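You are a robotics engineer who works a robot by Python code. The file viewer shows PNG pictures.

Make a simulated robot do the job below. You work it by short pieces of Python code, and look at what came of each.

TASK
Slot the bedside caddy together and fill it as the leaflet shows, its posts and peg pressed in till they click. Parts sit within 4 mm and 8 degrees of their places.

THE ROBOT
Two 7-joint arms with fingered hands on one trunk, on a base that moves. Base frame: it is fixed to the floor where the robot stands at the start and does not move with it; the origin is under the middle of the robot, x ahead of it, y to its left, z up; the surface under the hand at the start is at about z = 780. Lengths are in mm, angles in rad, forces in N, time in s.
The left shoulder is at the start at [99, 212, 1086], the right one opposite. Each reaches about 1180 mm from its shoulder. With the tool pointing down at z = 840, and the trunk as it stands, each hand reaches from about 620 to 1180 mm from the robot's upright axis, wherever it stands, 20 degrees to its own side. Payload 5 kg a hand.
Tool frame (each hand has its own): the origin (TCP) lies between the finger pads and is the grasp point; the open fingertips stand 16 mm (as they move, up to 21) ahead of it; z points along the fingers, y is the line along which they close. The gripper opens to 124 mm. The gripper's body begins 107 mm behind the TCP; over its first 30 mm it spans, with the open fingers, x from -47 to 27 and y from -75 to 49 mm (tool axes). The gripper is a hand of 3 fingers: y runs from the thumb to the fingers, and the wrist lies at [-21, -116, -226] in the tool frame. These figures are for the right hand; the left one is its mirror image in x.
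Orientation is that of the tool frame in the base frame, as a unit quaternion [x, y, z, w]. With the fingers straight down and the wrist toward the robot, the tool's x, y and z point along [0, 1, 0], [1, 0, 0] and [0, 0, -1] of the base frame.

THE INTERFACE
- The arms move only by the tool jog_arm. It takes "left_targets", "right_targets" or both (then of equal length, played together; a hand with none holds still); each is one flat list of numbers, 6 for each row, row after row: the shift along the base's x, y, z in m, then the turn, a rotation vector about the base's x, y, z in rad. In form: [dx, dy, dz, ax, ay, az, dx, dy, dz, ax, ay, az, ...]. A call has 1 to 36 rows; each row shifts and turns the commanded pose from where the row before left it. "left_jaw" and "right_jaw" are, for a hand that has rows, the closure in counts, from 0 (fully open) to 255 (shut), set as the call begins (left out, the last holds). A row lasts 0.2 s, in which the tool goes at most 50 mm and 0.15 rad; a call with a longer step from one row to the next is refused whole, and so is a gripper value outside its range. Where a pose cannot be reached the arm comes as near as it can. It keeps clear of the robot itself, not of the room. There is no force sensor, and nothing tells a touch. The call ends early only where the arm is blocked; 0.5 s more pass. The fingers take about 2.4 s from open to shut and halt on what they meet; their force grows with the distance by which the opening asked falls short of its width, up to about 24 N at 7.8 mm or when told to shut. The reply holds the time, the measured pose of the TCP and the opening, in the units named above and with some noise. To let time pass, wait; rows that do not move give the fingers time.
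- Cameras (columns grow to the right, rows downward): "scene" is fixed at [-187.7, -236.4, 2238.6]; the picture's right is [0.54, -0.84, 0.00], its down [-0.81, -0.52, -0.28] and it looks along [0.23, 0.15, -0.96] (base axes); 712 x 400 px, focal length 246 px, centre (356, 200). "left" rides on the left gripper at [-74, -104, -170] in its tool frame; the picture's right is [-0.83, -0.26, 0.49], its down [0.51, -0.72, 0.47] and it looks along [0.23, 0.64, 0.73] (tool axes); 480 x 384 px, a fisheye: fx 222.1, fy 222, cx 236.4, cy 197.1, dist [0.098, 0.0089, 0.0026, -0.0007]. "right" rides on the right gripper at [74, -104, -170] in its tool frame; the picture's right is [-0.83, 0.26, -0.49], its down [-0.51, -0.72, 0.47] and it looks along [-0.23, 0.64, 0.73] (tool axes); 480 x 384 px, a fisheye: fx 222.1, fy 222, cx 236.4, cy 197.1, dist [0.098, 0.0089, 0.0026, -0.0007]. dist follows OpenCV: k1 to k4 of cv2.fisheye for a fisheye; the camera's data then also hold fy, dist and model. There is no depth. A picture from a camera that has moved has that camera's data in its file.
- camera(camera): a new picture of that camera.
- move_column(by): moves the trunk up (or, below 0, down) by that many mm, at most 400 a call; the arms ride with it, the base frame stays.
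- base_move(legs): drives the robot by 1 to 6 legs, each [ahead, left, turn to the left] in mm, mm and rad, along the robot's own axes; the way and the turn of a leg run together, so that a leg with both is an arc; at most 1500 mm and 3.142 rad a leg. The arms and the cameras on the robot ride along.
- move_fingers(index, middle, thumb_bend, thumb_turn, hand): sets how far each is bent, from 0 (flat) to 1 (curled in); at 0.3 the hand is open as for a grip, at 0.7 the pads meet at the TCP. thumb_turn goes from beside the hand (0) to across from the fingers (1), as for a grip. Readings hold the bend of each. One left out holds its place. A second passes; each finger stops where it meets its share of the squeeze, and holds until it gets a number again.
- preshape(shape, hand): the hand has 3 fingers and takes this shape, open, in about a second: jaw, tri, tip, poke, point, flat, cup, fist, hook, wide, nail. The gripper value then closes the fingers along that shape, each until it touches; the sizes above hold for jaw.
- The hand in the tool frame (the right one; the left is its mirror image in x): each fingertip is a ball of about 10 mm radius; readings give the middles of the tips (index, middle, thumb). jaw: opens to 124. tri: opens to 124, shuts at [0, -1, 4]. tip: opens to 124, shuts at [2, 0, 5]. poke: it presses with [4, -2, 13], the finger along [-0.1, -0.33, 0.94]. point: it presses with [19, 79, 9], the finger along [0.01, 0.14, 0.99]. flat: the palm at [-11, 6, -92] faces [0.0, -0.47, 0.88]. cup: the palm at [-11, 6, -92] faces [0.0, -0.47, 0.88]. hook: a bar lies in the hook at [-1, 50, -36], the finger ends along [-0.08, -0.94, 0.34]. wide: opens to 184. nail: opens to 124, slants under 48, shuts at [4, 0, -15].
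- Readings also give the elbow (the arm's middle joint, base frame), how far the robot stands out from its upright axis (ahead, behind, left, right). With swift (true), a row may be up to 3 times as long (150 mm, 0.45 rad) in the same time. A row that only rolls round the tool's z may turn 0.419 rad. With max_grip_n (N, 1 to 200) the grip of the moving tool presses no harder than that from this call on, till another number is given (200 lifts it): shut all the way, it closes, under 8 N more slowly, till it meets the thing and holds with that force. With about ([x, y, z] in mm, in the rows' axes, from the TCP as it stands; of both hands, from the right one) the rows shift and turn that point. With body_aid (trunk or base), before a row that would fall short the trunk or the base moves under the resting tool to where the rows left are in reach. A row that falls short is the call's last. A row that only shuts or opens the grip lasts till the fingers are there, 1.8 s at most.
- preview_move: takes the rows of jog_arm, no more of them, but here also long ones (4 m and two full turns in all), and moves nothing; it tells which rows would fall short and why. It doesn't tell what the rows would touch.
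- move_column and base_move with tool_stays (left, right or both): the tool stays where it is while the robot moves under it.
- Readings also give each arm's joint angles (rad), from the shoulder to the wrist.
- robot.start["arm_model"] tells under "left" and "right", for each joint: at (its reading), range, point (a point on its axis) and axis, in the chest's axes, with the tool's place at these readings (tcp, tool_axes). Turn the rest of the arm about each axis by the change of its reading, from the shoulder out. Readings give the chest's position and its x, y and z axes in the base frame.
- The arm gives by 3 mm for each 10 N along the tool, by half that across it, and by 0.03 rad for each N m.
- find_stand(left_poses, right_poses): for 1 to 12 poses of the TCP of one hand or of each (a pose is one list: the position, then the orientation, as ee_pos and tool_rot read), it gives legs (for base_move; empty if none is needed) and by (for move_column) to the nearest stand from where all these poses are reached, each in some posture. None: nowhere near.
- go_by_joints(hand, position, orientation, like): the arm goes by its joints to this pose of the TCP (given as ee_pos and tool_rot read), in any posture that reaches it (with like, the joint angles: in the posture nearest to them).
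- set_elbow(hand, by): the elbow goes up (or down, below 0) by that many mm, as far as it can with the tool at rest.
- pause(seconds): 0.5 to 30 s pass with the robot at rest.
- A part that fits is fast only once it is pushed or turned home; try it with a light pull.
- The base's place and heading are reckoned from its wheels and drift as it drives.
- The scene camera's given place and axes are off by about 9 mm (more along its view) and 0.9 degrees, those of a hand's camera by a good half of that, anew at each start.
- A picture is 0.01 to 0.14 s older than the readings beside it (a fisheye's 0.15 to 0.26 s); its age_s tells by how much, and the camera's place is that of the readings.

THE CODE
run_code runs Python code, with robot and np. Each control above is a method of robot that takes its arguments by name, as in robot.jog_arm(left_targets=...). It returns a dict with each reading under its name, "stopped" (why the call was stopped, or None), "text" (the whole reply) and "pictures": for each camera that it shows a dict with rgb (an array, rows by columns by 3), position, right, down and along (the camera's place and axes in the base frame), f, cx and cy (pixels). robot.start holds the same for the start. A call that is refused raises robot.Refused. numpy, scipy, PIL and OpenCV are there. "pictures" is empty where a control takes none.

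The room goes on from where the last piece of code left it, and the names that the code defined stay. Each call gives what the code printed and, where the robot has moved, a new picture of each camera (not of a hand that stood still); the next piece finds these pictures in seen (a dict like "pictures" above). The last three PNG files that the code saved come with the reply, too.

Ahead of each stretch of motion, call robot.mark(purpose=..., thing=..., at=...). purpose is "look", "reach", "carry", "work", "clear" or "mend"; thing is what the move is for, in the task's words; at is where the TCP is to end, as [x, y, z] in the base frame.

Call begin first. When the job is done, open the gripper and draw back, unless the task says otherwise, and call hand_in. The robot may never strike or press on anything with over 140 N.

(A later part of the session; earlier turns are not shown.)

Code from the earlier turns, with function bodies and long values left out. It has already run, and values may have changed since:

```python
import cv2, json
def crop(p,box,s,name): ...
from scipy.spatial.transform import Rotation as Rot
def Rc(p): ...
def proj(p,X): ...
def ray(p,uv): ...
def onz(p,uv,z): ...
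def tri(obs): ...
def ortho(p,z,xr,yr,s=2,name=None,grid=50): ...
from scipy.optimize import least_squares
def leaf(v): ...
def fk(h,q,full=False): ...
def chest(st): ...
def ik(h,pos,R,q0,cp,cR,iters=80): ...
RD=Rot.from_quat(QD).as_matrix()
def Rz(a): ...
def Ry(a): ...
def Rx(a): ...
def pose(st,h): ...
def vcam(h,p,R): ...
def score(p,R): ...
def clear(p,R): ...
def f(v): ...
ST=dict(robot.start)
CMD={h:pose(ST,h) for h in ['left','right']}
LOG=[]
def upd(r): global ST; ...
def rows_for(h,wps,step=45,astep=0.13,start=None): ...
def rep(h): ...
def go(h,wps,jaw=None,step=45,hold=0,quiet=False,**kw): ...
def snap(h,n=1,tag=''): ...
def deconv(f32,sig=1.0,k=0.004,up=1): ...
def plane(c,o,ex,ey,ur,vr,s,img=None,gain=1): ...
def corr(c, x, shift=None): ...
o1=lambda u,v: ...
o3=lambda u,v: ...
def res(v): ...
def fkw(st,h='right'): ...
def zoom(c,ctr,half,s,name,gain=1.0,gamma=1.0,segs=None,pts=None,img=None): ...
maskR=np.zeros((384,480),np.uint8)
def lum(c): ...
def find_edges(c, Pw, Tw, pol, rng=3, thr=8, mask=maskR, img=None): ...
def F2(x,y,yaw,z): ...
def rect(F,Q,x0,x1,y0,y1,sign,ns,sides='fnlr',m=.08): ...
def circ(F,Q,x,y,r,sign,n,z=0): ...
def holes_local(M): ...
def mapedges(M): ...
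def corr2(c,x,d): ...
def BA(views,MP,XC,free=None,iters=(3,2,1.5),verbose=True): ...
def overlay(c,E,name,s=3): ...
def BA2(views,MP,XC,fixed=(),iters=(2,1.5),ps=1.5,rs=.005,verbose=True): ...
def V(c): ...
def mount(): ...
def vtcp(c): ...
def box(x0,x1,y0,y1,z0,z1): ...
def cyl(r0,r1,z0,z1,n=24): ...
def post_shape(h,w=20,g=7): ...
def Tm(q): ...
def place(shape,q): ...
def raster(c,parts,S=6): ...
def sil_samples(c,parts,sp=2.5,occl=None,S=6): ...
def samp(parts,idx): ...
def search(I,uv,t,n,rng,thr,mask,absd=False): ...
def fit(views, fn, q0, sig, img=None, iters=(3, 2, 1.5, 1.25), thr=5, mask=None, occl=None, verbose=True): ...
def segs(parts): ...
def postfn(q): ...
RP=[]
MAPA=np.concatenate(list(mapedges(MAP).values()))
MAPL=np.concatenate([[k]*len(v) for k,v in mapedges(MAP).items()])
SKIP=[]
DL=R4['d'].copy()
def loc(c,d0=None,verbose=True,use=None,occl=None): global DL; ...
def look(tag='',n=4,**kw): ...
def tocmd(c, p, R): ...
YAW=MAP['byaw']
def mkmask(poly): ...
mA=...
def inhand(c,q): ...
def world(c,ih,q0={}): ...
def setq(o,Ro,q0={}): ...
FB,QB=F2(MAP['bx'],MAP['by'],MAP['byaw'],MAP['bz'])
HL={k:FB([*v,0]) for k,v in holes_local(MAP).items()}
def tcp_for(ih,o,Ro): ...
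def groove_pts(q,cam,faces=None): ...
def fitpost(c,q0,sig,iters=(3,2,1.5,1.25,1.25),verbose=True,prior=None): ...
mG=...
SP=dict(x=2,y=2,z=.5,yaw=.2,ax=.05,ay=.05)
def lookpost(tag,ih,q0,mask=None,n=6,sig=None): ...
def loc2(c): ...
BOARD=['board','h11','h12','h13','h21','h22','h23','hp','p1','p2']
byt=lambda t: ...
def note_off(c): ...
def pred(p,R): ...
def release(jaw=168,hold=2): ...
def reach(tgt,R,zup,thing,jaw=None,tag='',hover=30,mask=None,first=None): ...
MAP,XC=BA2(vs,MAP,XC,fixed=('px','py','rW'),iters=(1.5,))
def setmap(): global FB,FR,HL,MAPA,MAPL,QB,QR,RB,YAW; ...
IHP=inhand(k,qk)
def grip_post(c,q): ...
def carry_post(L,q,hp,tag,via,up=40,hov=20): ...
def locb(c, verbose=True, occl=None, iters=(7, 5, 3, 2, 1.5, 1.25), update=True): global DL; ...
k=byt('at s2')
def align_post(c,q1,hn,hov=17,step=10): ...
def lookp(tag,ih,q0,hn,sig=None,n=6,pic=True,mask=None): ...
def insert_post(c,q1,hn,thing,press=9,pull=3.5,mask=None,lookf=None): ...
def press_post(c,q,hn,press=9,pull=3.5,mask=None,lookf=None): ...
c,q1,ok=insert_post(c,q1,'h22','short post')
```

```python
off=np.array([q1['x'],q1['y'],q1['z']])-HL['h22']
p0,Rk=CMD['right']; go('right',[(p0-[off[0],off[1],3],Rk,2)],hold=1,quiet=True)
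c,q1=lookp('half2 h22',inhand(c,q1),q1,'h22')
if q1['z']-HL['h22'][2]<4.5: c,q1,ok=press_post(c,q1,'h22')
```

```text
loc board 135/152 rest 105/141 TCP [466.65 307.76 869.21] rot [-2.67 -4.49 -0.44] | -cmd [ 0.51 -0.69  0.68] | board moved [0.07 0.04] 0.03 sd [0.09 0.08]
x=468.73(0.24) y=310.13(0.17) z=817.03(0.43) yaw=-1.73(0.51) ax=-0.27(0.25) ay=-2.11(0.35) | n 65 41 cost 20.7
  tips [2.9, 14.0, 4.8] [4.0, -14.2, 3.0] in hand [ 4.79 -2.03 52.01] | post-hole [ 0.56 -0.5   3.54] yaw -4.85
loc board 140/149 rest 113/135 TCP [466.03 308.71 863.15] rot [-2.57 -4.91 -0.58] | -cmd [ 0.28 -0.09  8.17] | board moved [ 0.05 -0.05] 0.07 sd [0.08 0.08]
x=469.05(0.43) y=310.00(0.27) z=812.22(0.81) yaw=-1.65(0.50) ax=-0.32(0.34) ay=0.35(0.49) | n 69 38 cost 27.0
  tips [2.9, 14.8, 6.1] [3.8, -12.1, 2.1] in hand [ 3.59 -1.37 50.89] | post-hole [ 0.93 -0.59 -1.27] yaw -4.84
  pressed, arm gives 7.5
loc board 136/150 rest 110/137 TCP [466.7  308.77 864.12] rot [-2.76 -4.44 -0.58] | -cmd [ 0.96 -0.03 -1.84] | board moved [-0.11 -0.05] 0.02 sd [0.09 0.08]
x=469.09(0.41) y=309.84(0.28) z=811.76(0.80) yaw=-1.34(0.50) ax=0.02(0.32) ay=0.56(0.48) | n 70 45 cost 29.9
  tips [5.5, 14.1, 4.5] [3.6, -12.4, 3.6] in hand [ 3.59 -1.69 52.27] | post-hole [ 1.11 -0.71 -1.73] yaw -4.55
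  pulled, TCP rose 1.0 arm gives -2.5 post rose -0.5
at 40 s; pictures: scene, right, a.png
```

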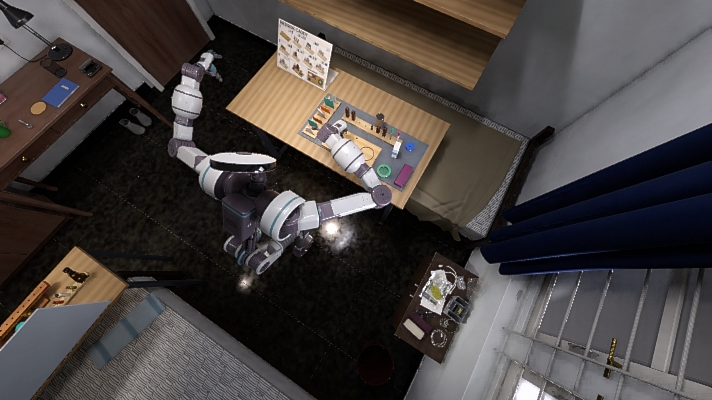

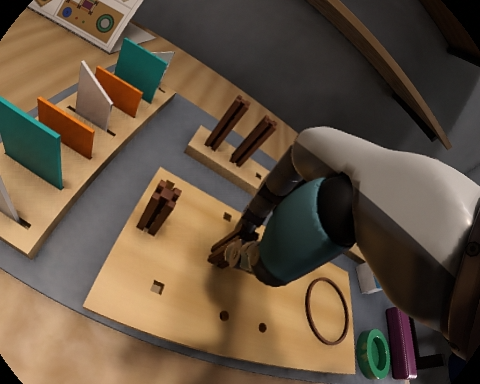

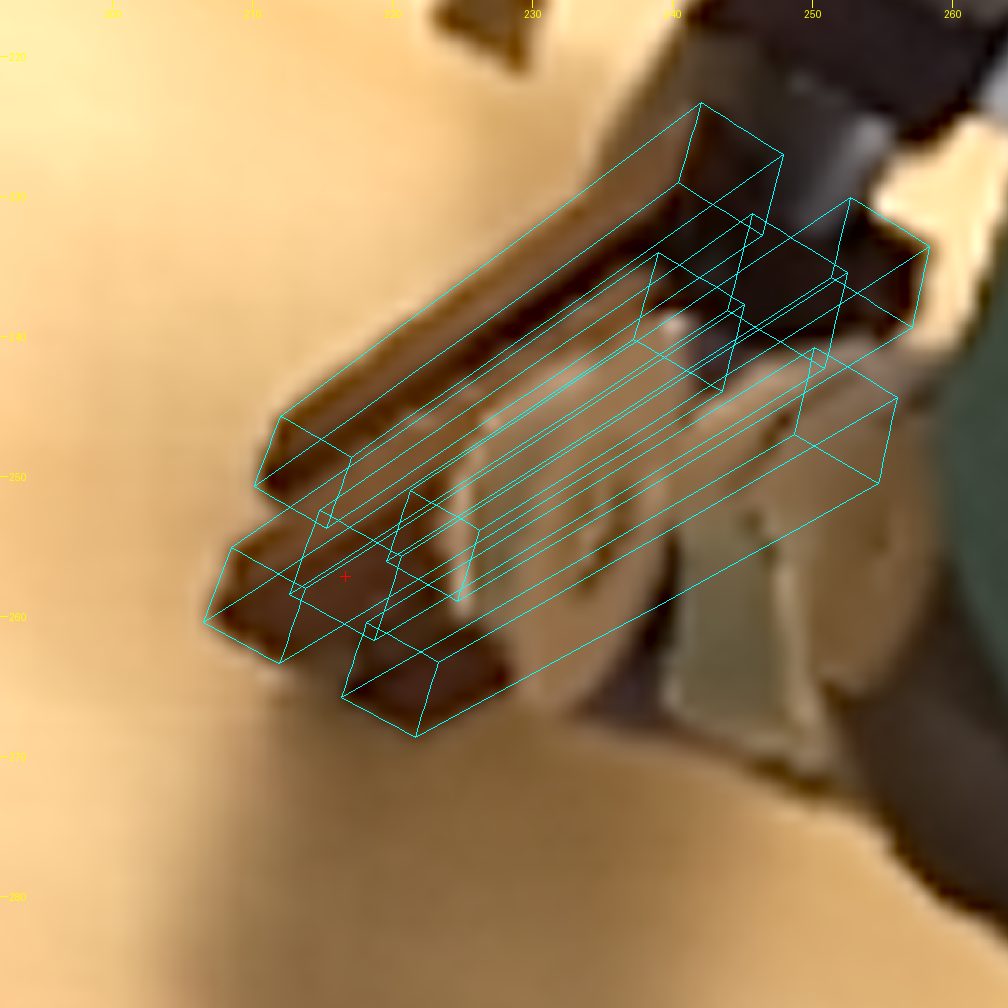

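```python
robot.mark(purpose='clear',thing='short post',at=[467,309,905])
go('right',[(c['rest'],None)],hold=1,quiet=True)
go('right',[],jaw=168,hold=1,quiet=True); print(ST['t'],ST['right_opening'],ST['right_fingertips'])
c=snap('right',6,'rel h22'); c['cmd']=CMD['right']; c['mask']=mA; locb(c)
def standing(hn,h): return dict(x=HL[hn][0],y=HL[hn][1],z=HL[hn][2],yaw=YAW,ax=0,ay=0,h=h,w=19.7,g=5.8)
SS=dict(x=1.5,y=1.5,z=.05,yaw=.2,ax=.05,ay=.05)
for hn in('h21','h22'):
    q=fitpost(c,standing(hn,60),SS); print(hn,HL[hn],np.degrees(q['yaw']-YAW))
zoom(V(c),(228,252),36,14,'a.png',1.4,.7,segs=segs(postfn(q)))
```

```text
42.0 43.6 [[0.9, 30.7, 4.9], [-13.5, -4.1, -57.2], [-0.6, -32.9, 3.3]]
loc board 137/152 rest 112/134 TCP [466.13 309.05 861.5 ] rot [-2.66 -4.39 -0.38] | -cmd [ 0.38  0.25 -0.26] | board moved [-0.12  0.07] 0.08 sd [0.09 0.08]
x=463.42(0.15) y=392.61(0.04) z=813.49(0.05) yaw=4.84(0.17) ax=0.26(0.06) ay=0.06(0.25) | n 225 25 cost 58.7
h21 [463.06 392.48 813.49] 1.5587366449639355
x=467.98(0.17) y=310.51(0.12) z=813.49(0.05) yaw=-0.34(0.47) ax=0.60(0.54) ay=0.81(0.76) | n 58 58 cost 30.2
h22 [467.76 310.62 813.49] -3.6264801583015656
at 42 s; pictures: scene, right, a.png
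```

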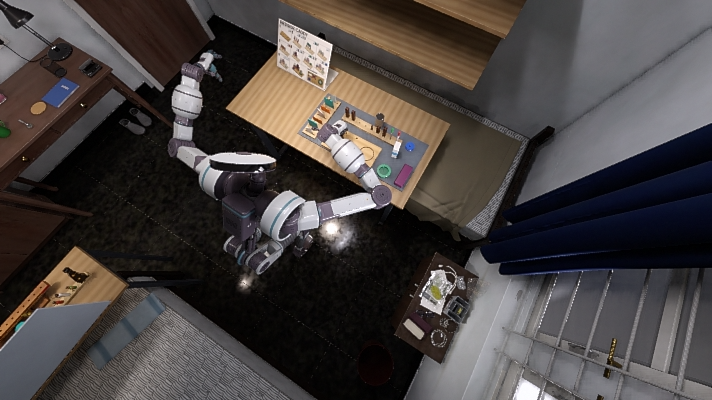

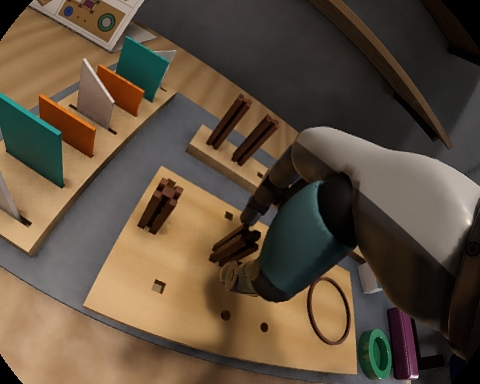

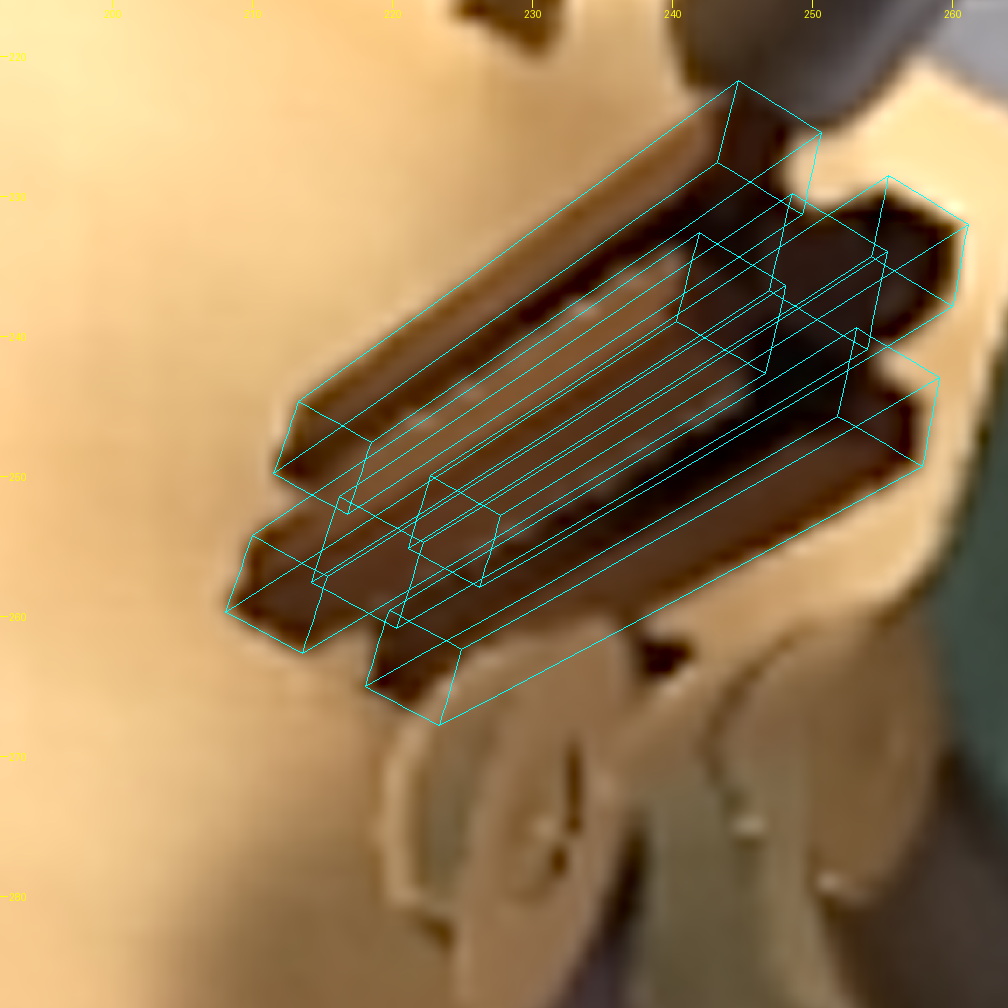

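```python
_loc=loc
def loc(c,**kw): 
    if 'use' in kw: return _loc(c,**kw)
    locb(c,verbose=kw.get('verbose',True)); return vtcp(c)
note_off(byt('half2 h22'))
q=RP[4]; tgt=np.array([q['x']-.7,q['y']-1.3,q['z']+51])
c=reach(tgt,Rz(MAP['ryaw'])@RD,905,'short post',tag='at s3',mask=mA,first=20)
q=fitpost(c,dict(q,h=60),dict(x=2,y=2,yaw=.05)); print(np.array([q['x'],q['y'],q['z']])-vtcp(c)[0])
zoom(V(c),(240,245),45,11,'a.png',1.3,.7,segs=segs(postfn(q)))
```

```text
right t 44.8 pos [642.7 142.3 861.5] err [-2.97  1.93  0.63] rot err(deg) [0.06 0.12 0.1 ] open 43.7 q [ 1.9   0.83 -1.13  1.63  0.96 -1.31  0.73]
loc board 53/53 rest 96/116 TCP [644.23 143.29 859.76] rot [0.03 0.56 1.17] | -cmd [-1.44  2.92 -1.11] | board moved [0.69 1.62] -0.22 sd [0.07 0.28]
off target [-0.08  3.4  -0.4 ]
x=645.00(0.16) y=142.05(0.10) yaw=0.91(0.51) | n 50 46 cost 28.3
[  0.77  -1.24 -50.6 ]
at 45 s; pictures: scene, right, a.png
```

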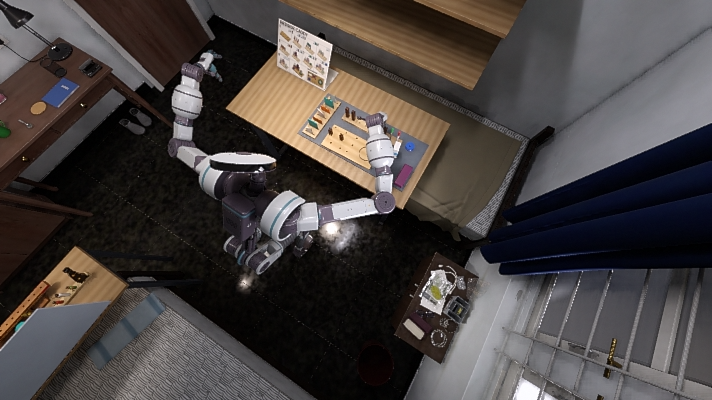

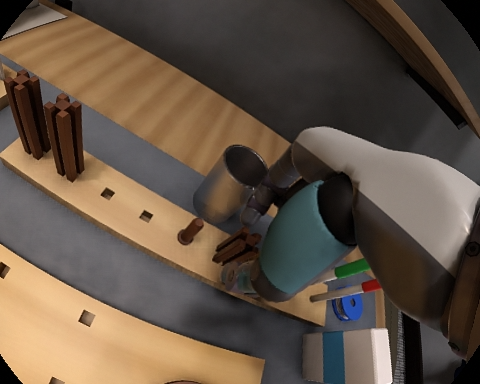

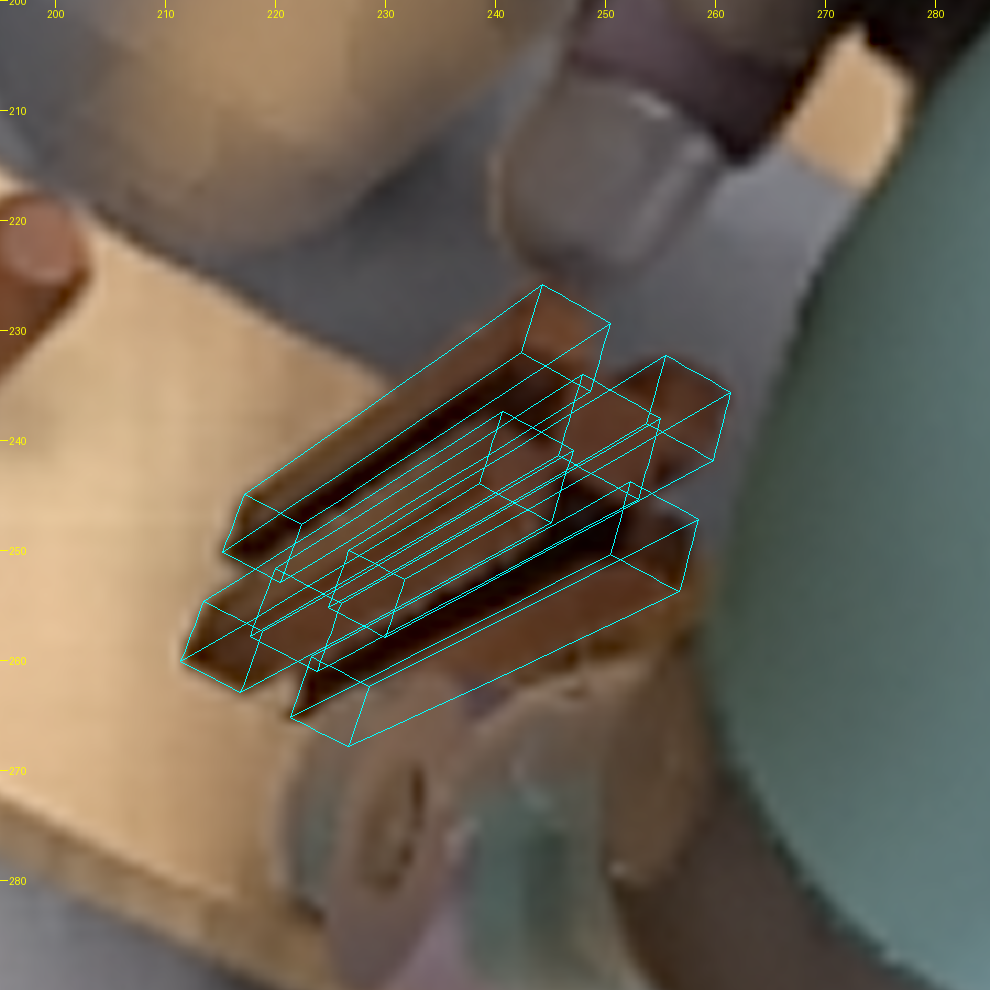

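```python
def setboard(c): MAP.update(zip(('bx','by','byaw'),c['board'])); setmap()
setboard(byt('rel h22'))
def loc(c,**kw):
    if 'use' in kw: return _loc(c,**kw)
    locb(c,verbose=kw.get('verbose',True),update=kw.get('update',False)); return vtcp(c)
GN=14
def grip_post(c,q,gn=None,ideal=(.5,.6)):
    p,R=vtcp(c); d=np.array([q['x'],q['y'],0])-[p[0],p[1],0]-[ideal[0],ideal[1],0]; p0,Rk=CMD['right']
    go('right',[(p0+d,Rk)] if np.linalg.norm(d)>.8 else [],jaw=255,hold=4,quiet=True,max_grip_n=gn or GN); print('opening',ST['right_opening'],ST['right_fingertips'])
    return p[2]-q['z']
IHP=(None,Rot.from_rotvec([0,0,0]).as_matrix()@Rot.from_matrix([IHP[1],inhand(byt('low h22'),dict(x=0,y=0,z=0,yaw=.0035,ax=.007,ay=.007))[1]]).mean().as_matrix()); print(IHP[1])
def carry_post(L,q,hn,tag,via,up=40,hov=21,mask=None):
    hp=HL[hn]; ih=(np.array([1.5,.5,0])-IHP[1][:,2]*(L-3.)+[0,0,3.],IHP[1])
    pT,RT=tcp_for(ih,hp+[0,0,hov],Rz(YAW)); robot.mark(purpose='carry',thing=tag,at=list(map(float,pT-[0,0,hov])))
    p0,_=CMD['right']; pc,Rk=pred(pT,RT); d=pc-p0; d[2]=0; d/=np.linalg.norm(d)
    top=pc-d*8; top[2]=max(pc[2]+16,p0[2]+up)
    go('right',[(p0+[0,0,16],None,8),(p0+[0,0,up],None,28)]+[(p0+v,None) for v in via]+[(top,Rk),(pc+[0,0,8],Rk,20),(pc,Rk,4)],hold=2,quiet=True)
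    c=snap('right',6,'hover '+hn); c['cmd']=CMD['right']; c['mask']=mG if mask is None else mask; loc(c,update=True); note_off(c); print(ST['right_fingertips'],ST['right_opening'])
    q1=fitpost(c,world(c,ih,q),dict(SP,x=3,y=3),iters=(4,3,2,1.5,1.25,1.25)); print('in hand',inhand(c,q1)[0],'| post-hole',np.array([q1['x'],q1['y'],q1['z']])-HL[hn],'yaw',round(np.degrees(q1['yaw']-YAW),2))
    zoom(V(c),(226,254),38,13,'a.png',1.4,.7,segs=segs(postfn(q1)),pts=[HL[hn]]); return c,q1
L=grip_post(c,q)
c,q1=carry_post(L,q,'h23','short post',[np.array([-40,5,45])])
```

```text
[[-0.01  1.    0.  ]
 [ 1.    0.01  0.06]
 [ 0.06  0.   -1.  ]]
opening 16.9 [[3.0, 18.5, 4.8], [-13.5, -4.1, -57.2], [0.1, -18.5, 3.4]]
loc board 147/168 rest 107/146 TCP [473.69 225.07 884.88] rot [ 0.43 -3.6   4.23] | -cmd [ 1.12 -1.45  0.48] | board moved [-0.23 -0.01] -0.06 sd [0.08 0.1 ]
[[3.3, 11.4, 3.9], [-13.1, -1.9, -70.2], [0.3, -13.6, 2.1]] 12.2
x=474.31(0.27) y=223.72(0.14) z=834.23(0.44) yaw=8.14(0.52) ax=-2.97(0.20) ay=-0.35(0.37) | n 58 46 cost 25.8
in hand [-1.65 -2.67 50.58] | post-hole [ 2.09 -5.01 20.74] yaw 4.91
at 49 s; pictures: scene, right, a.png
```

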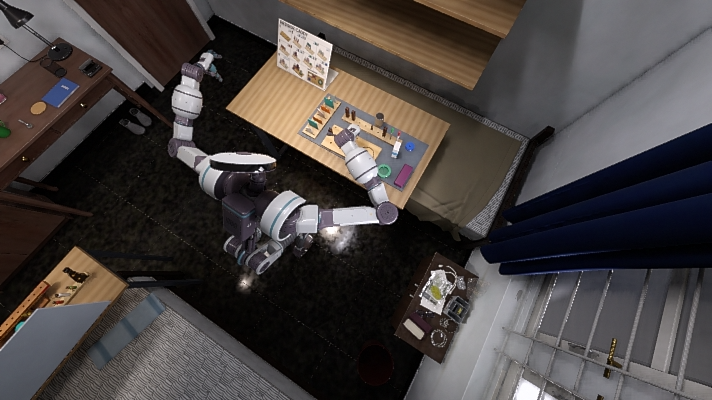

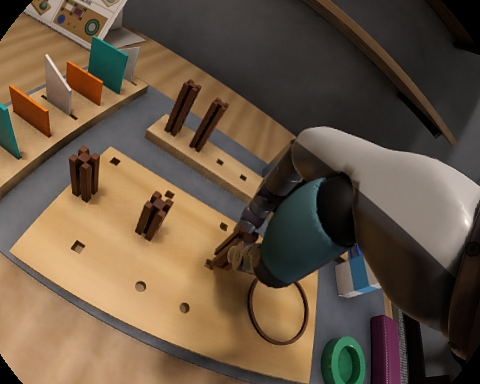

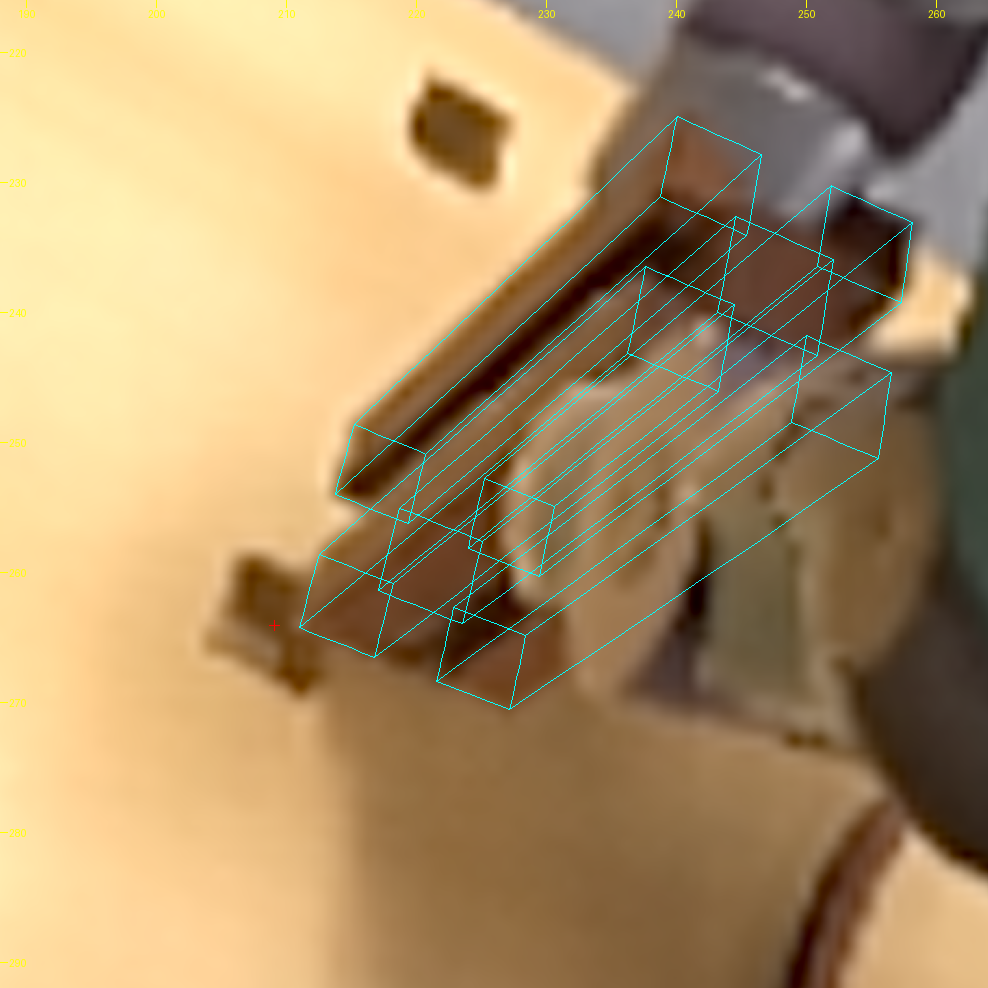

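```python
def align_post(c,q1,hn,hov=16,mask=None,lookf=None):
    ih=inhand(c,q1); h=q1['z']-HL[hn][2]; pT,RT=tcp_for(ih,HL[hn]+[0,0,hov],Rz(YAW)); pc,Rk=tocmd(c,pT,RT)
    go('right',[(pc+[0,0,max(2,h-hov-1)],Rk,6),(pc,Rk,2)],hold=2,quiet=True)
    return (lookf or lookp)('low '+hn,ih,q1,hn,mask=mask)
c,q1=align_post(c,q1,'h23')
```

```text
loc board 141/162 rest 115/151 TCP [469.11 227.86 878.78] rot [ 3.36 -3.24 -0.78] | -cmd [-1.58 -1.08 -0.89] | board moved [-0.08 -0.1 ] -0.01 sd [0.07 0.1 ]
x=468.88(0.24) y=230.08(0.14) z=828.08(0.44) yaw=1.84(0.51) ax=0.71(0.23) ay=1.25(0.34) | n 65 51 cost 33.8
  tips [4.1, 12.1, 3.8] [1.4, -13.0, 2.2] in hand [-0.78 -3.1  50.65] | post-hole [-3.26  1.45 14.59] yaw -1.38
at 50 s; pictures: scene, right, a.png
```

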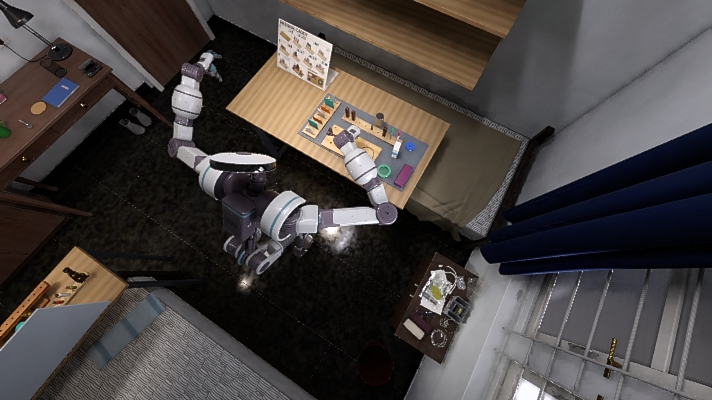

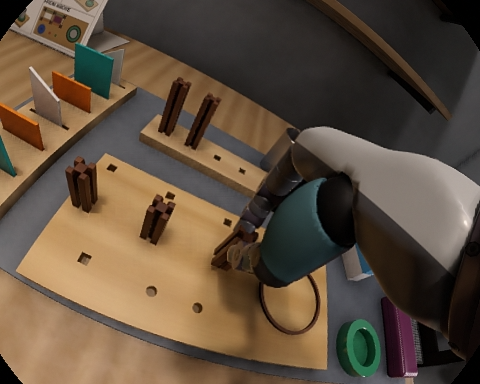

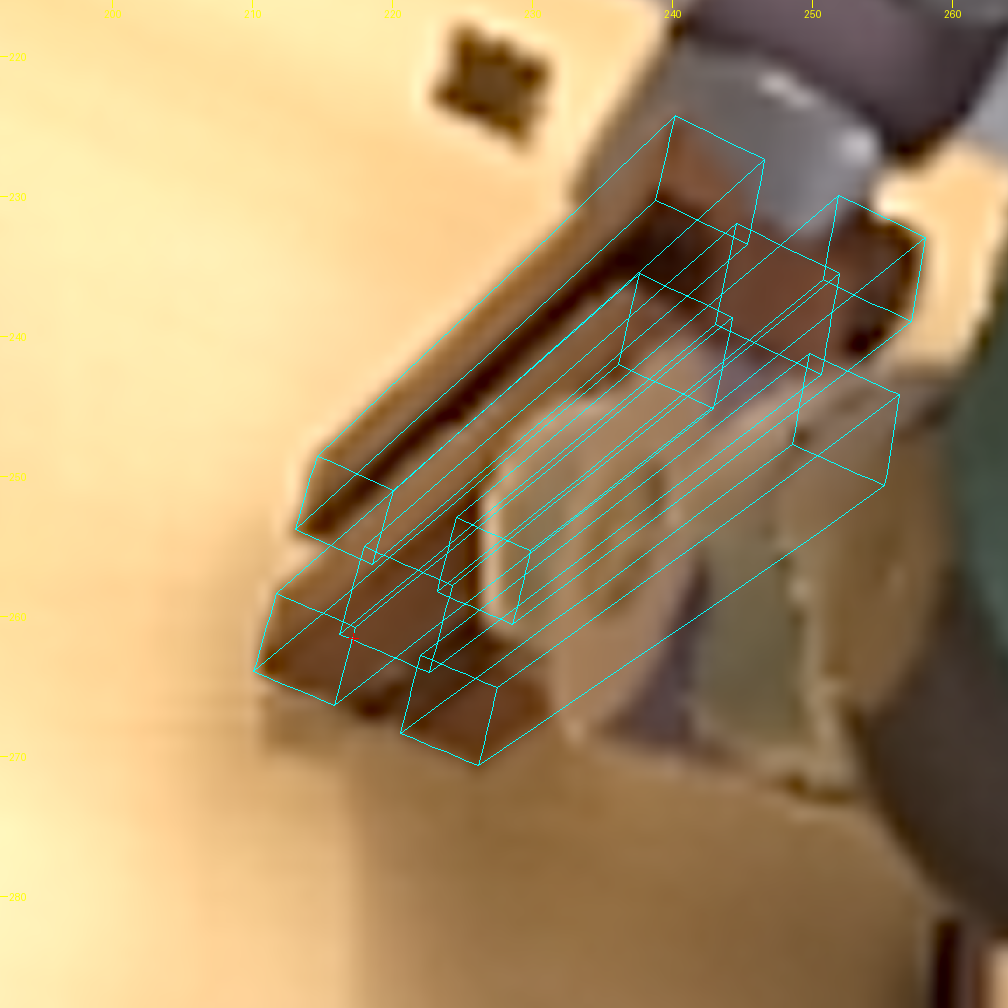

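```python
def poff(q,hn): return np.array([q['x'],q['y'],q['z']])-HL[hn]
def centre(c,q,hn,tol=.8,lookf=None,mask=None,n=2,hmin=14.5):
    for i in range(n):
        off=poff(q,hn)
        if np.hypot(*off[:2])<tol: break
        p0,Rk=CMD['right']; go('right',[(p0-[off[0],off[1],min(1.5,off[2]-hmin)],Rk,2)],hold=2,quiet=True)
        c,q=(lookf or lookp)('ctr '+hn,inhand(c,q),q,hn,mask=mask)
    return c,q
def insert_post(c,q1,hn,thing,press=8,pull=3.5,mask=None,lookf=None):
    lookf=lookf or lookp
    ih=inhand(c,q1); off=poff(q1,hn); p0,Rk=CMD['right']; free=vtcp(c)[0][2]-p0[2]
    robot.mark(purpose='work',thing=thing,at=list(map(float,vtcp(c)[0]-off)))
    go('right',[(p0-[off[0],off[1],2],Rk),(p0-[off[0],off[1],off[2]-6],Rk,2.6)],hold=1,quiet=True)
    c,q=lookf('half '+hn,ih,q1,hn,mask=mask); ih2=inhand(c,q); off=poff(q,hn); give=vtcp(c)[0][2]-CMD['right'][0][2]-free
    if give>1.8 or off[2]>8 or np.linalg.norm(ih2[0]-ih[0])>3 or np.hypot(*off[:2])>2 or abs(q['yaw']-YAW)>.085: print('CHECK',give); return c,q,False
    return press_post(c,q,hn,press,pull,mask,lookf)
c,q1=centre(c,q1,'h23')
if np.hypot(*poff(q1,'h23')[:2])<1: c,q1,ok=insert_post(c,q1,'h23','short post')
```

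```text
loc board 152/165 rest 106/150 TCP [472.72 227.79 878.67] rot [ 3.35 -3.23 -0.77] | -cmd [-1.22  0.31 -0.91] | board moved [-0.13  0.08] -0.02 sd [0.07 0.1 ]
x=472.44(0.24) y=230.01(0.14) z=827.95(0.44) yaw=1.93(0.51) ax=0.68(0.22) ay=1.30(0.34) | n 64 50 cost 31.6
  tips [4.1, 12.1, 3.8] [1.4, -13.0, 2.2] in hand [-0.77 -3.15 50.67] | post-hole [ 0.43  1.3  14.46] yaw -1.27
loc board 146/166 rest 113/153 TCP [471.75 225.51 879.71] rot [ 3.36 -3.26 -0.76] | -cmd [-1.77 -0.67  0.09] | board moved [ 0.16 -0.07] 0.04 sd [0.07 0.1 ]
x=471.48(0.25) y=227.73(0.14) z=828.98(0.43) yaw=1.64(0.51) ax=0.68(0.23) ay=1.36(0.35) | n 64 51 cost 33.0
  tips [4.1, 12.1, 3.8] [1.4, -13.0, 2.2] in hand [-0.77 -3.16 50.67] | post-hole [-0.69 -0.91 15.49] yaw -1.6
at 52 s; pictures: scene, a.png
```

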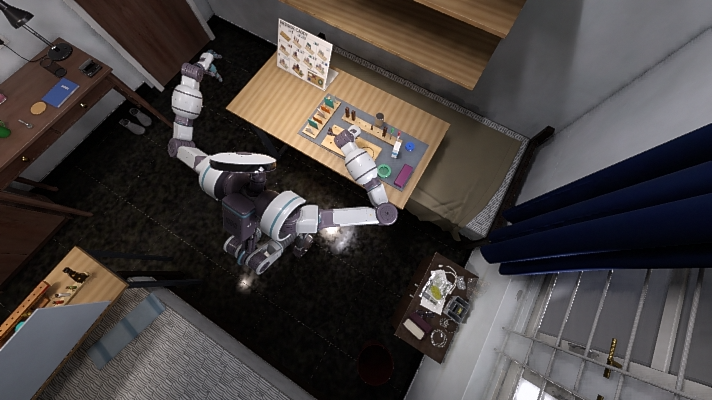

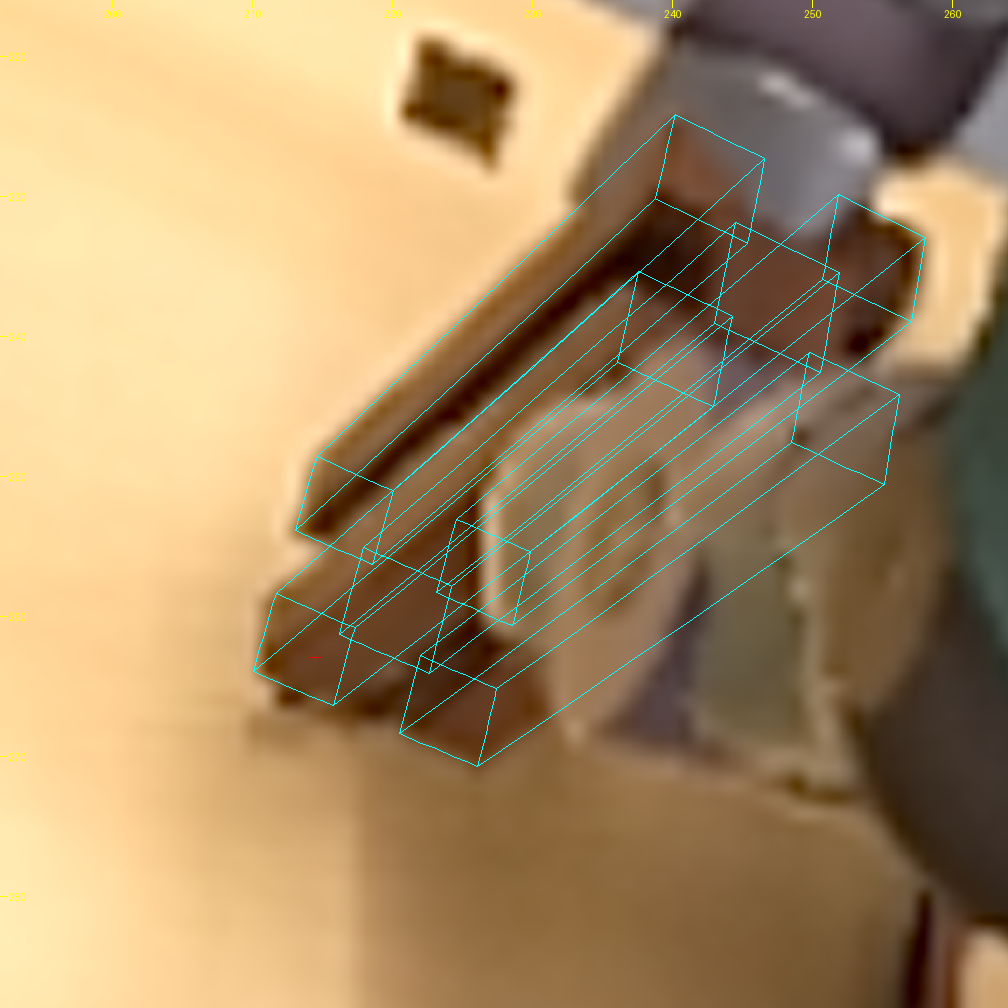

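```python
def insert_post(c,q1,hn,thing,desc,press=8,pull=3.5,mask=None,lookf=None):
    # desc: the offset (seen - commanded) that the arm takes on in a straight descent here
    lookf=lookf or lookp
    ih=inhand(c,q1); off=poff(q1,hn); p0,Rk=CMD['right']; now=vtcp(c)[0]-p0; dr=(np.array(desc)-now)*[.75,.75,0]
    robot.mark(purpose='work',thing=thing,at=list(map(float,vtcp(c)[0]-off)))
    go('right',[(p0-[off[0],off[1],2]-dr*.25,Rk,4),(p0-[off[0],off[1],off[2]-6]-dr,Rk,2.6)],hold=1,quiet=True)
    c,q=lookf('half '+hn,ih,q1,hn,mask=mask); ih2=inhand(c,q); off=poff(q,hn); give=vtcp(c)[0][2]-CMD['right'][0][2]-desc[2]
    if give>1.8 or off[2]>8 or np.linalg.norm(ih2[0]-ih[0])>3 or np.hypot(*off[:2])>2 or abs(q['yaw']-YAW)>.085: print('CHECK',give); return c,q,False
    return press_post(c,q,hn,press,pull,mask,lookf)
c,q1,ok=insert_post(c,q1,'h23','short post',(1.1,-1.4,.4))
```

```text
loc board 147/160 rest 104/148 TCP [472.01 229.04 874.77] rot [ 3.35 -3.42 -0.75] | -cmd [-0.05  1.41  4.65] | board moved [-0.09  0.1 ] -0.02 sd [0.08 0.1 ]
x=472.20(0.25) y=230.23(0.14) z=824.24(0.44) yaw=2.03(0.52) ax=-0.44(0.22) ay=1.01(0.36) | n 61 49 cost 28.9
  tips [4.1, 12.1, 3.8] [1.4, -11.2, 2.0] in hand [-1.78 -2.83 50.44] | post-hole [ 0.11  1.49 10.75] yaw -1.19
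CHECK 4.248122303576428
at 53 s; pictures: scene, right, a.png
```

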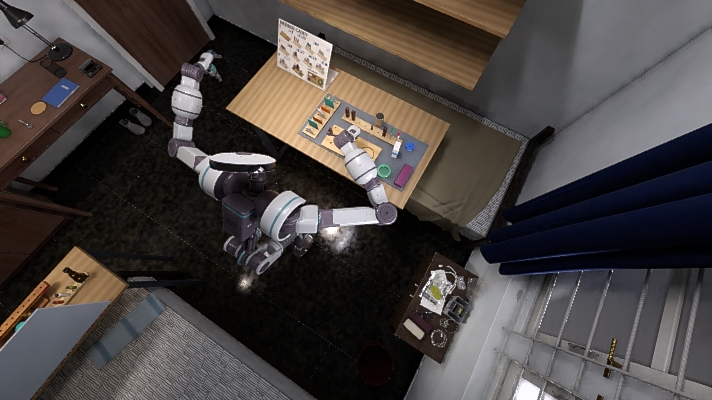

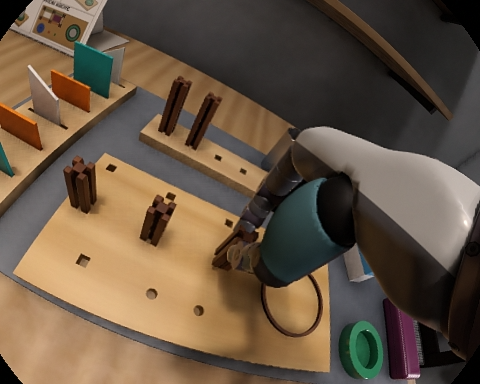

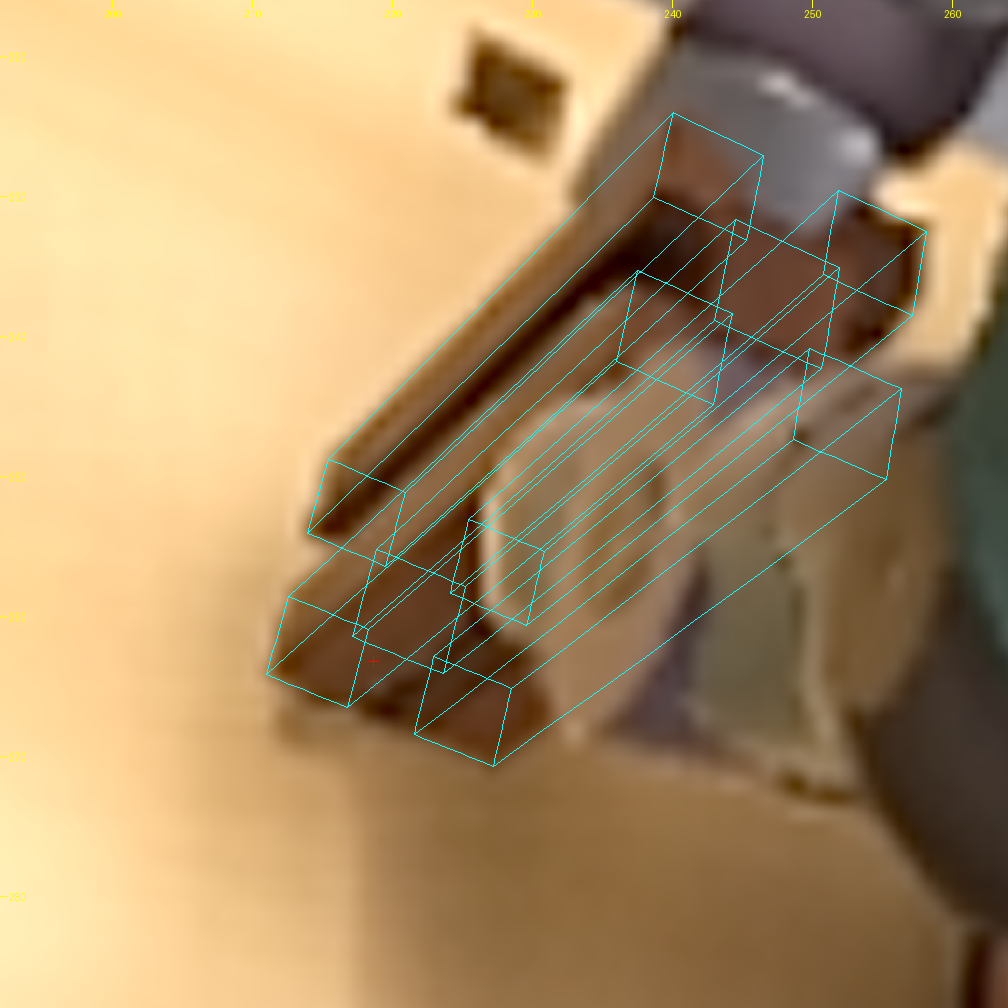

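```python
for k in LOG:
    if 'cmd' in k and 'd' in k:
        s=k['st']; p,R=fkw(s); pc=k['cmd'][0]
        print(f"{k['tag']:11s}",s['t'],'vis',vtcp(k)[0]-pc,'read',np.array(s['right_ee_pos'])-pc,'fk',p-pc,s['right_joint angles'],s['chest position'])
```

```text
B           11.0 vis [-1.88  0.84 -1.18] read [-3.3  0.9  0.9] fk [-2.87  0.46  0.03] [2.032, 0.459, -1.169, 1.566, 0.857, -1.538, 0.969] [-166.8, 393.5, 1095.8]
hover s1    12.1 vis [-3.68  2.23 -0.49] read [-2.28  3.63 -3.72] fk [-2.79  2.82 -3.48] [1.957, 0.621, -1.161, 1.642, 0.873, -1.44, 0.894] [-166.4, 393.2, 1095.7]
at s1       13.1 vis [-0.79 -0.3  -2.41] read [-0.61 -0.48 -1.17] fk [-1.93  0.38 -2.  ] [1.923, 0.625, -1.166, 1.635, 0.848, -1.41, 0.894] [-167.2, 393.4, 1095.9]
grip s1     16.1 vis [-0.76 -0.9  -2.71] read [-1.46  0.32 -1.69] fk [-1.46 -0.75 -2.26] [1.922, 0.627, -1.166, 1.644, 0.845, -1.414, 0.899] [-167.0, 393.7, 1095.8]
hover h21   18.9 vis [-1.23  0.04 -0.18] read [-1.99  0.62  1.27] fk [-2.57 -0.3   0.6 ] [1.939, 0.531, -1.201, 2.04, 0.794, -1.819, 1.384] [-168.3, 393.2, 1098.2]
low h21     20.0 vis [-0.86  1.28  0.18] read [-1.3   1.31  0.29] fk [-2.04  1.48  0.23] [1.902, 0.618, -1.187, 2.084, 0.808, -1.595, 1.204] [-167.7, 393.2, 1095.8]
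half h21    21.7 vis [-0.35  0.61 -0.63] read [-1.48  1.29 -0.  ] fk [-2.1   0.17 -2.17] [1.881, 0.623, -1.196, 2.086, 0.785, -1.588, 1.213] [-167.7, 393.2, 1095.8]
press h21   23.2 vis [0.59 1.28 3.43] read [-0.98  1.39  4.67] fk [-1.31  0.61  4.25] [1.869, 0.623, -1.199, 2.086, 0.77, -1.58, 1.213] [-167.8, 393.3, 1097.4]
press2 h21  23.9 vis [0.62 1.23 7.19] read [-1.28  0.49  7.97] fk [ 0.02 -0.51  9.81] [1.868, 0.625, -1.197, 2.087, 0.764, -1.578, 1.215] [-168.1, 393.1, 1097.5]
pull h21    25.0 vis [ 0.38 -0.27 -2.25] read [-1.38 -1.11 -1.22] fk [-1.32  0.25 -0.41] [1.871, 0.621, -1.194, 2.086, 0.773, -1.587, 1.211] [-167.6, 393.0, 1097.2]
at s2       29.4 vis [-1.85 -1.15 -0.04] read [-2.3  -0.34  0.65] fk [-4.12 -0.37  0.47] [1.913, 0.703, -1.152, 1.656, 0.883, -1.375, 0.843] [-168.1, 393.1, 1097.5]
hover short post 34.1 vis [-1.4   2.05  1.38] read [-3.09  2.63  1.85] fk [-3.32  2.71  0.74] [1.88, 0.784, -1.133, 2.133, 0.871, -1.532, 1.117] [-167.3, 393.1, 1094.3]
low h22     35.1 vis [-1.15  1.31  0.53] read [-1.71  1.68  0.53] fk [-2.19  1.34 -0.75] [1.906, 0.726, -1.192, 2.155, 0.763, -1.709, 1.269] [-167.3, 392.7, 1094.8]
half h22    36.5 vis [ 0.47 -0.42  0.31] read [-0.93  0.13  0.58] fk [-0.96  0.33 -0.93] [1.892, 0.738, -1.201, 2.159, 0.745, -1.67, 1.227] [-167.3, 393.1, 1094.8]
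half2 h22   37.3 vis [ 0.51 -0.69  0.68] read [-0.14 -0.35 -0.12] fk [-0.75 -0.36 -1.32] [1.887, 0.738, -1.204, 2.162, 0.738, -1.67, 1.232] [-167.3, 393.0, 1094.8]
press h22   38.8 vis [ 0.28 -0.09  8.17] read [0.06 0.2  7.92] fk [-1.3   0.84  9.04] [1.873, 0.738, -1.206, 2.164, 0.719, -1.663, 1.237] [-168.8, 393.6, 1097.5]
pull h22    39.9 vis [ 0.96 -0.03 -1.84] read [-0.64 -0.3  -1.16] fk [-0.99 -0.19 -1.04] [1.885, 0.738, -1.213, 2.162, 0.731, -1.669, 1.241] [-167.6, 393.6, 1097.1]
rel h22     42.0 vis [ 0.38  0.25 -0.26] read [-1.44  0.9   0.24] fk [-0.49  1.05 -0.63] [1.88, 0.738, -1.215, 2.162, 0.728, -1.662, 1.237] [-166.7, 393.5, 1096.5]
at s3       44.8 vis [-1.44  2.92 -1.11] read [-2.97  1.93  0.63] fk [-2.45  1.42 -1.13] [1.897, 0.829, -1.126, 1.634, 0.958, -1.307, 0.728] [-166.7, 393.5, 1096.3]
hover h23   48.9 vis [ 1.12 -1.45  0.48] read [ 0.12 -1.82 -0.51] fk [ 0.67 -1.28 -0.64] [1.857, 0.944, -1.119, 2.162, 0.88, -1.468, 1.049] [-167.0, 393.2, 1096.9]
low h23     50.0 vis [-1.58 -1.08 -0.89] read [-2.49 -0.43 -1.47] fk [-1.98  0.14 -0.19] [1.833, 0.942, -1.105, 2.178, 0.86, -1.489, 1.155] [-167.1, 393.3, 1096.9]
ctr h23     50.9 vis [-1.22  0.31 -0.91] read [-2.24  0.11  0.92] fk [-1.24  0.53  0.22] [1.833, 0.939, -1.103, 2.168, 0.86, -1.487, 1.148] [-167.0, 393.3, 1096.9]
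ctr h23     51.6 vis [-1.77 -0.67  0.09] read [-2.22 -0.19  0.38] fk [-2.07  0.2   1.22] [1.833, 0.944, -1.101, 2.171, 0.864, -1.485, 1.147] [-167.1, 393.2, 1096.9]
half h23    52.7 vis [-0.05  1.41  4.65] read [-0.76  2.66  5.57] fk [0.45 1.07 4.14] [1.822, 0.939, -1.105, 2.169, 0.848, -1.482, 1.152] [-167.3, 393.8, 1096.9]
at 53 s; pictures: none, as the robot has not moved
```

```python
p0,Rk=CMD['right']; ih=inhand(c,q1)
robot.mark(purpose='mend',thing='short post',at=[472,227,865])
go('right',[(p0+[0,0,5],Rk,3),(p0+[0,-1.2,5],Rk,1.2),(p0+[0,-1.2,5],Rk),(p0+[0,-1.2,1.5],Rk,1.2)],hold=1,quiet=True)
c,q1=lookp('retry h23',ih,q1,'h23')
```

```text
loc board 148/163 rest 114/150 TCP [471.21 226.41 874.29] rot [ 3.39 -3.4  -0.73] | -cmd [-0.84 -0.03  2.66] | board moved [ 0.07 -0.06] 0.02 sd [0.07 0.1 ]
x=471.93(0.25) y=229.64(0.14) z=823.94(0.44) yaw=-4.58(0.45) ax=1.81(0.23) ay=-0.22(0.37) | n 60 47 cost 22.8
  tips [2.8, 12.9, 5.2] [1.5, -13.5, 3.4] in hand [ 0.24 -2.3  50.4 ] | post-hole [-0.23  0.96 10.45] yaw -7.82
at 55 s; pictures: scene, a.png
```

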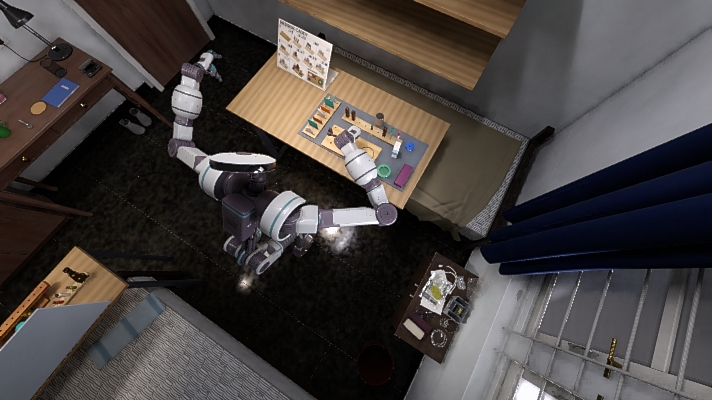

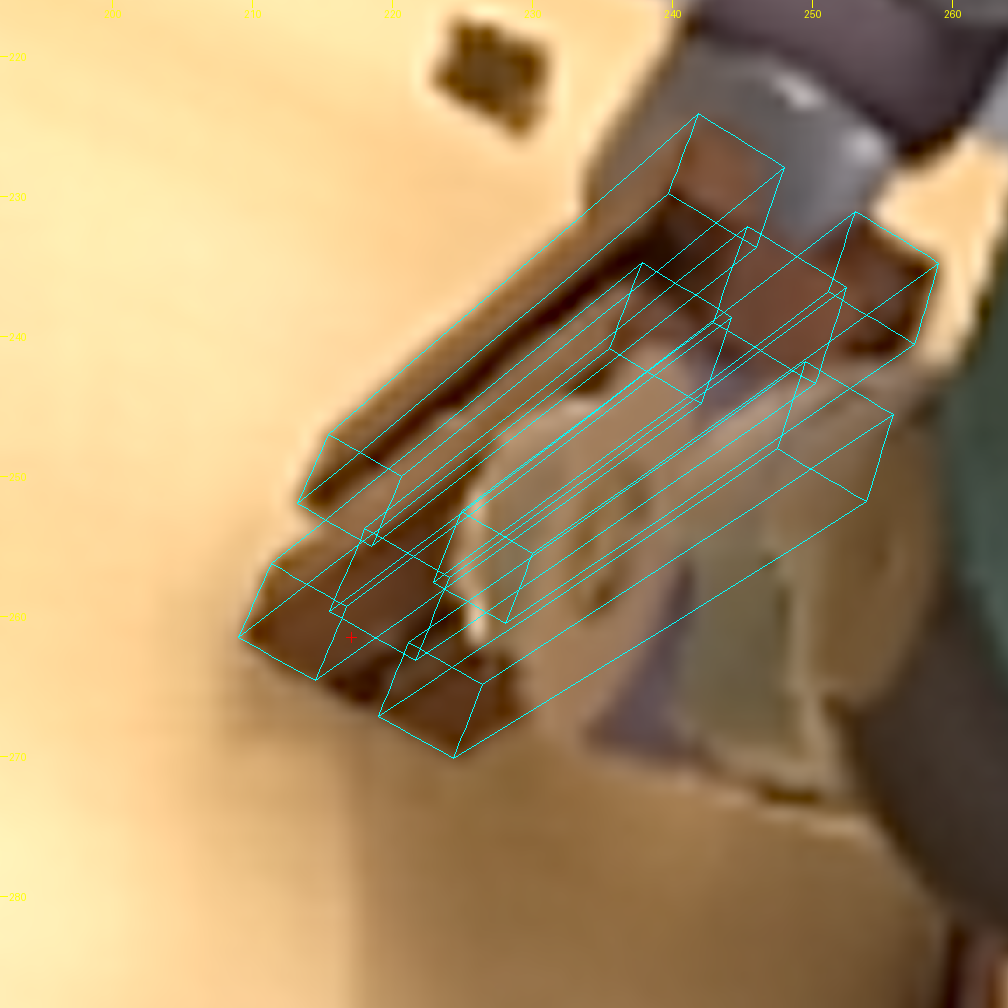

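```python
ih=inhand(c,q1); p0,Rk=CMD['right']
pT,RT=tcp_for(ih,HL['h23']+[0,0,14.5],Rz(YAW)); Rn=RT@vtcp(c)[1].T@Rk; pn=pT-[-.6,0,0]
go('right',[(p0+[0,0,7],Rk,4),(pn+[0,0,1],Rn,3),(pn,Rn)],hold=3,quiet=True)
c,q1=lookp('low2 h23',ih,q1,'h23')
```

```text
loc board 141/157 rest 107/140 TCP [471.75 227.88 878.58] rot [ 1.51 -3.11  7.07] | -cmd [-0.72  0.89  0.16] | board moved [0.22 0.07] 0.03 sd [0.07 0.1 ]
x=471.87(0.27) y=229.15(0.13) z=828.18(0.44) yaw=3.32(0.46) ax=-0.61(0.20) ay=-0.74(0.42) | n 57 48 cost 21.0
  tips [2.8, 12.9, 5.2] [1.0, -14.5, 3.5] in hand [ 0.09 -2.54 50.35] | post-hole [-0.51  0.39 14.7 ] yaw 0.05
at 56 s; pictures: scene, right, a.png
```

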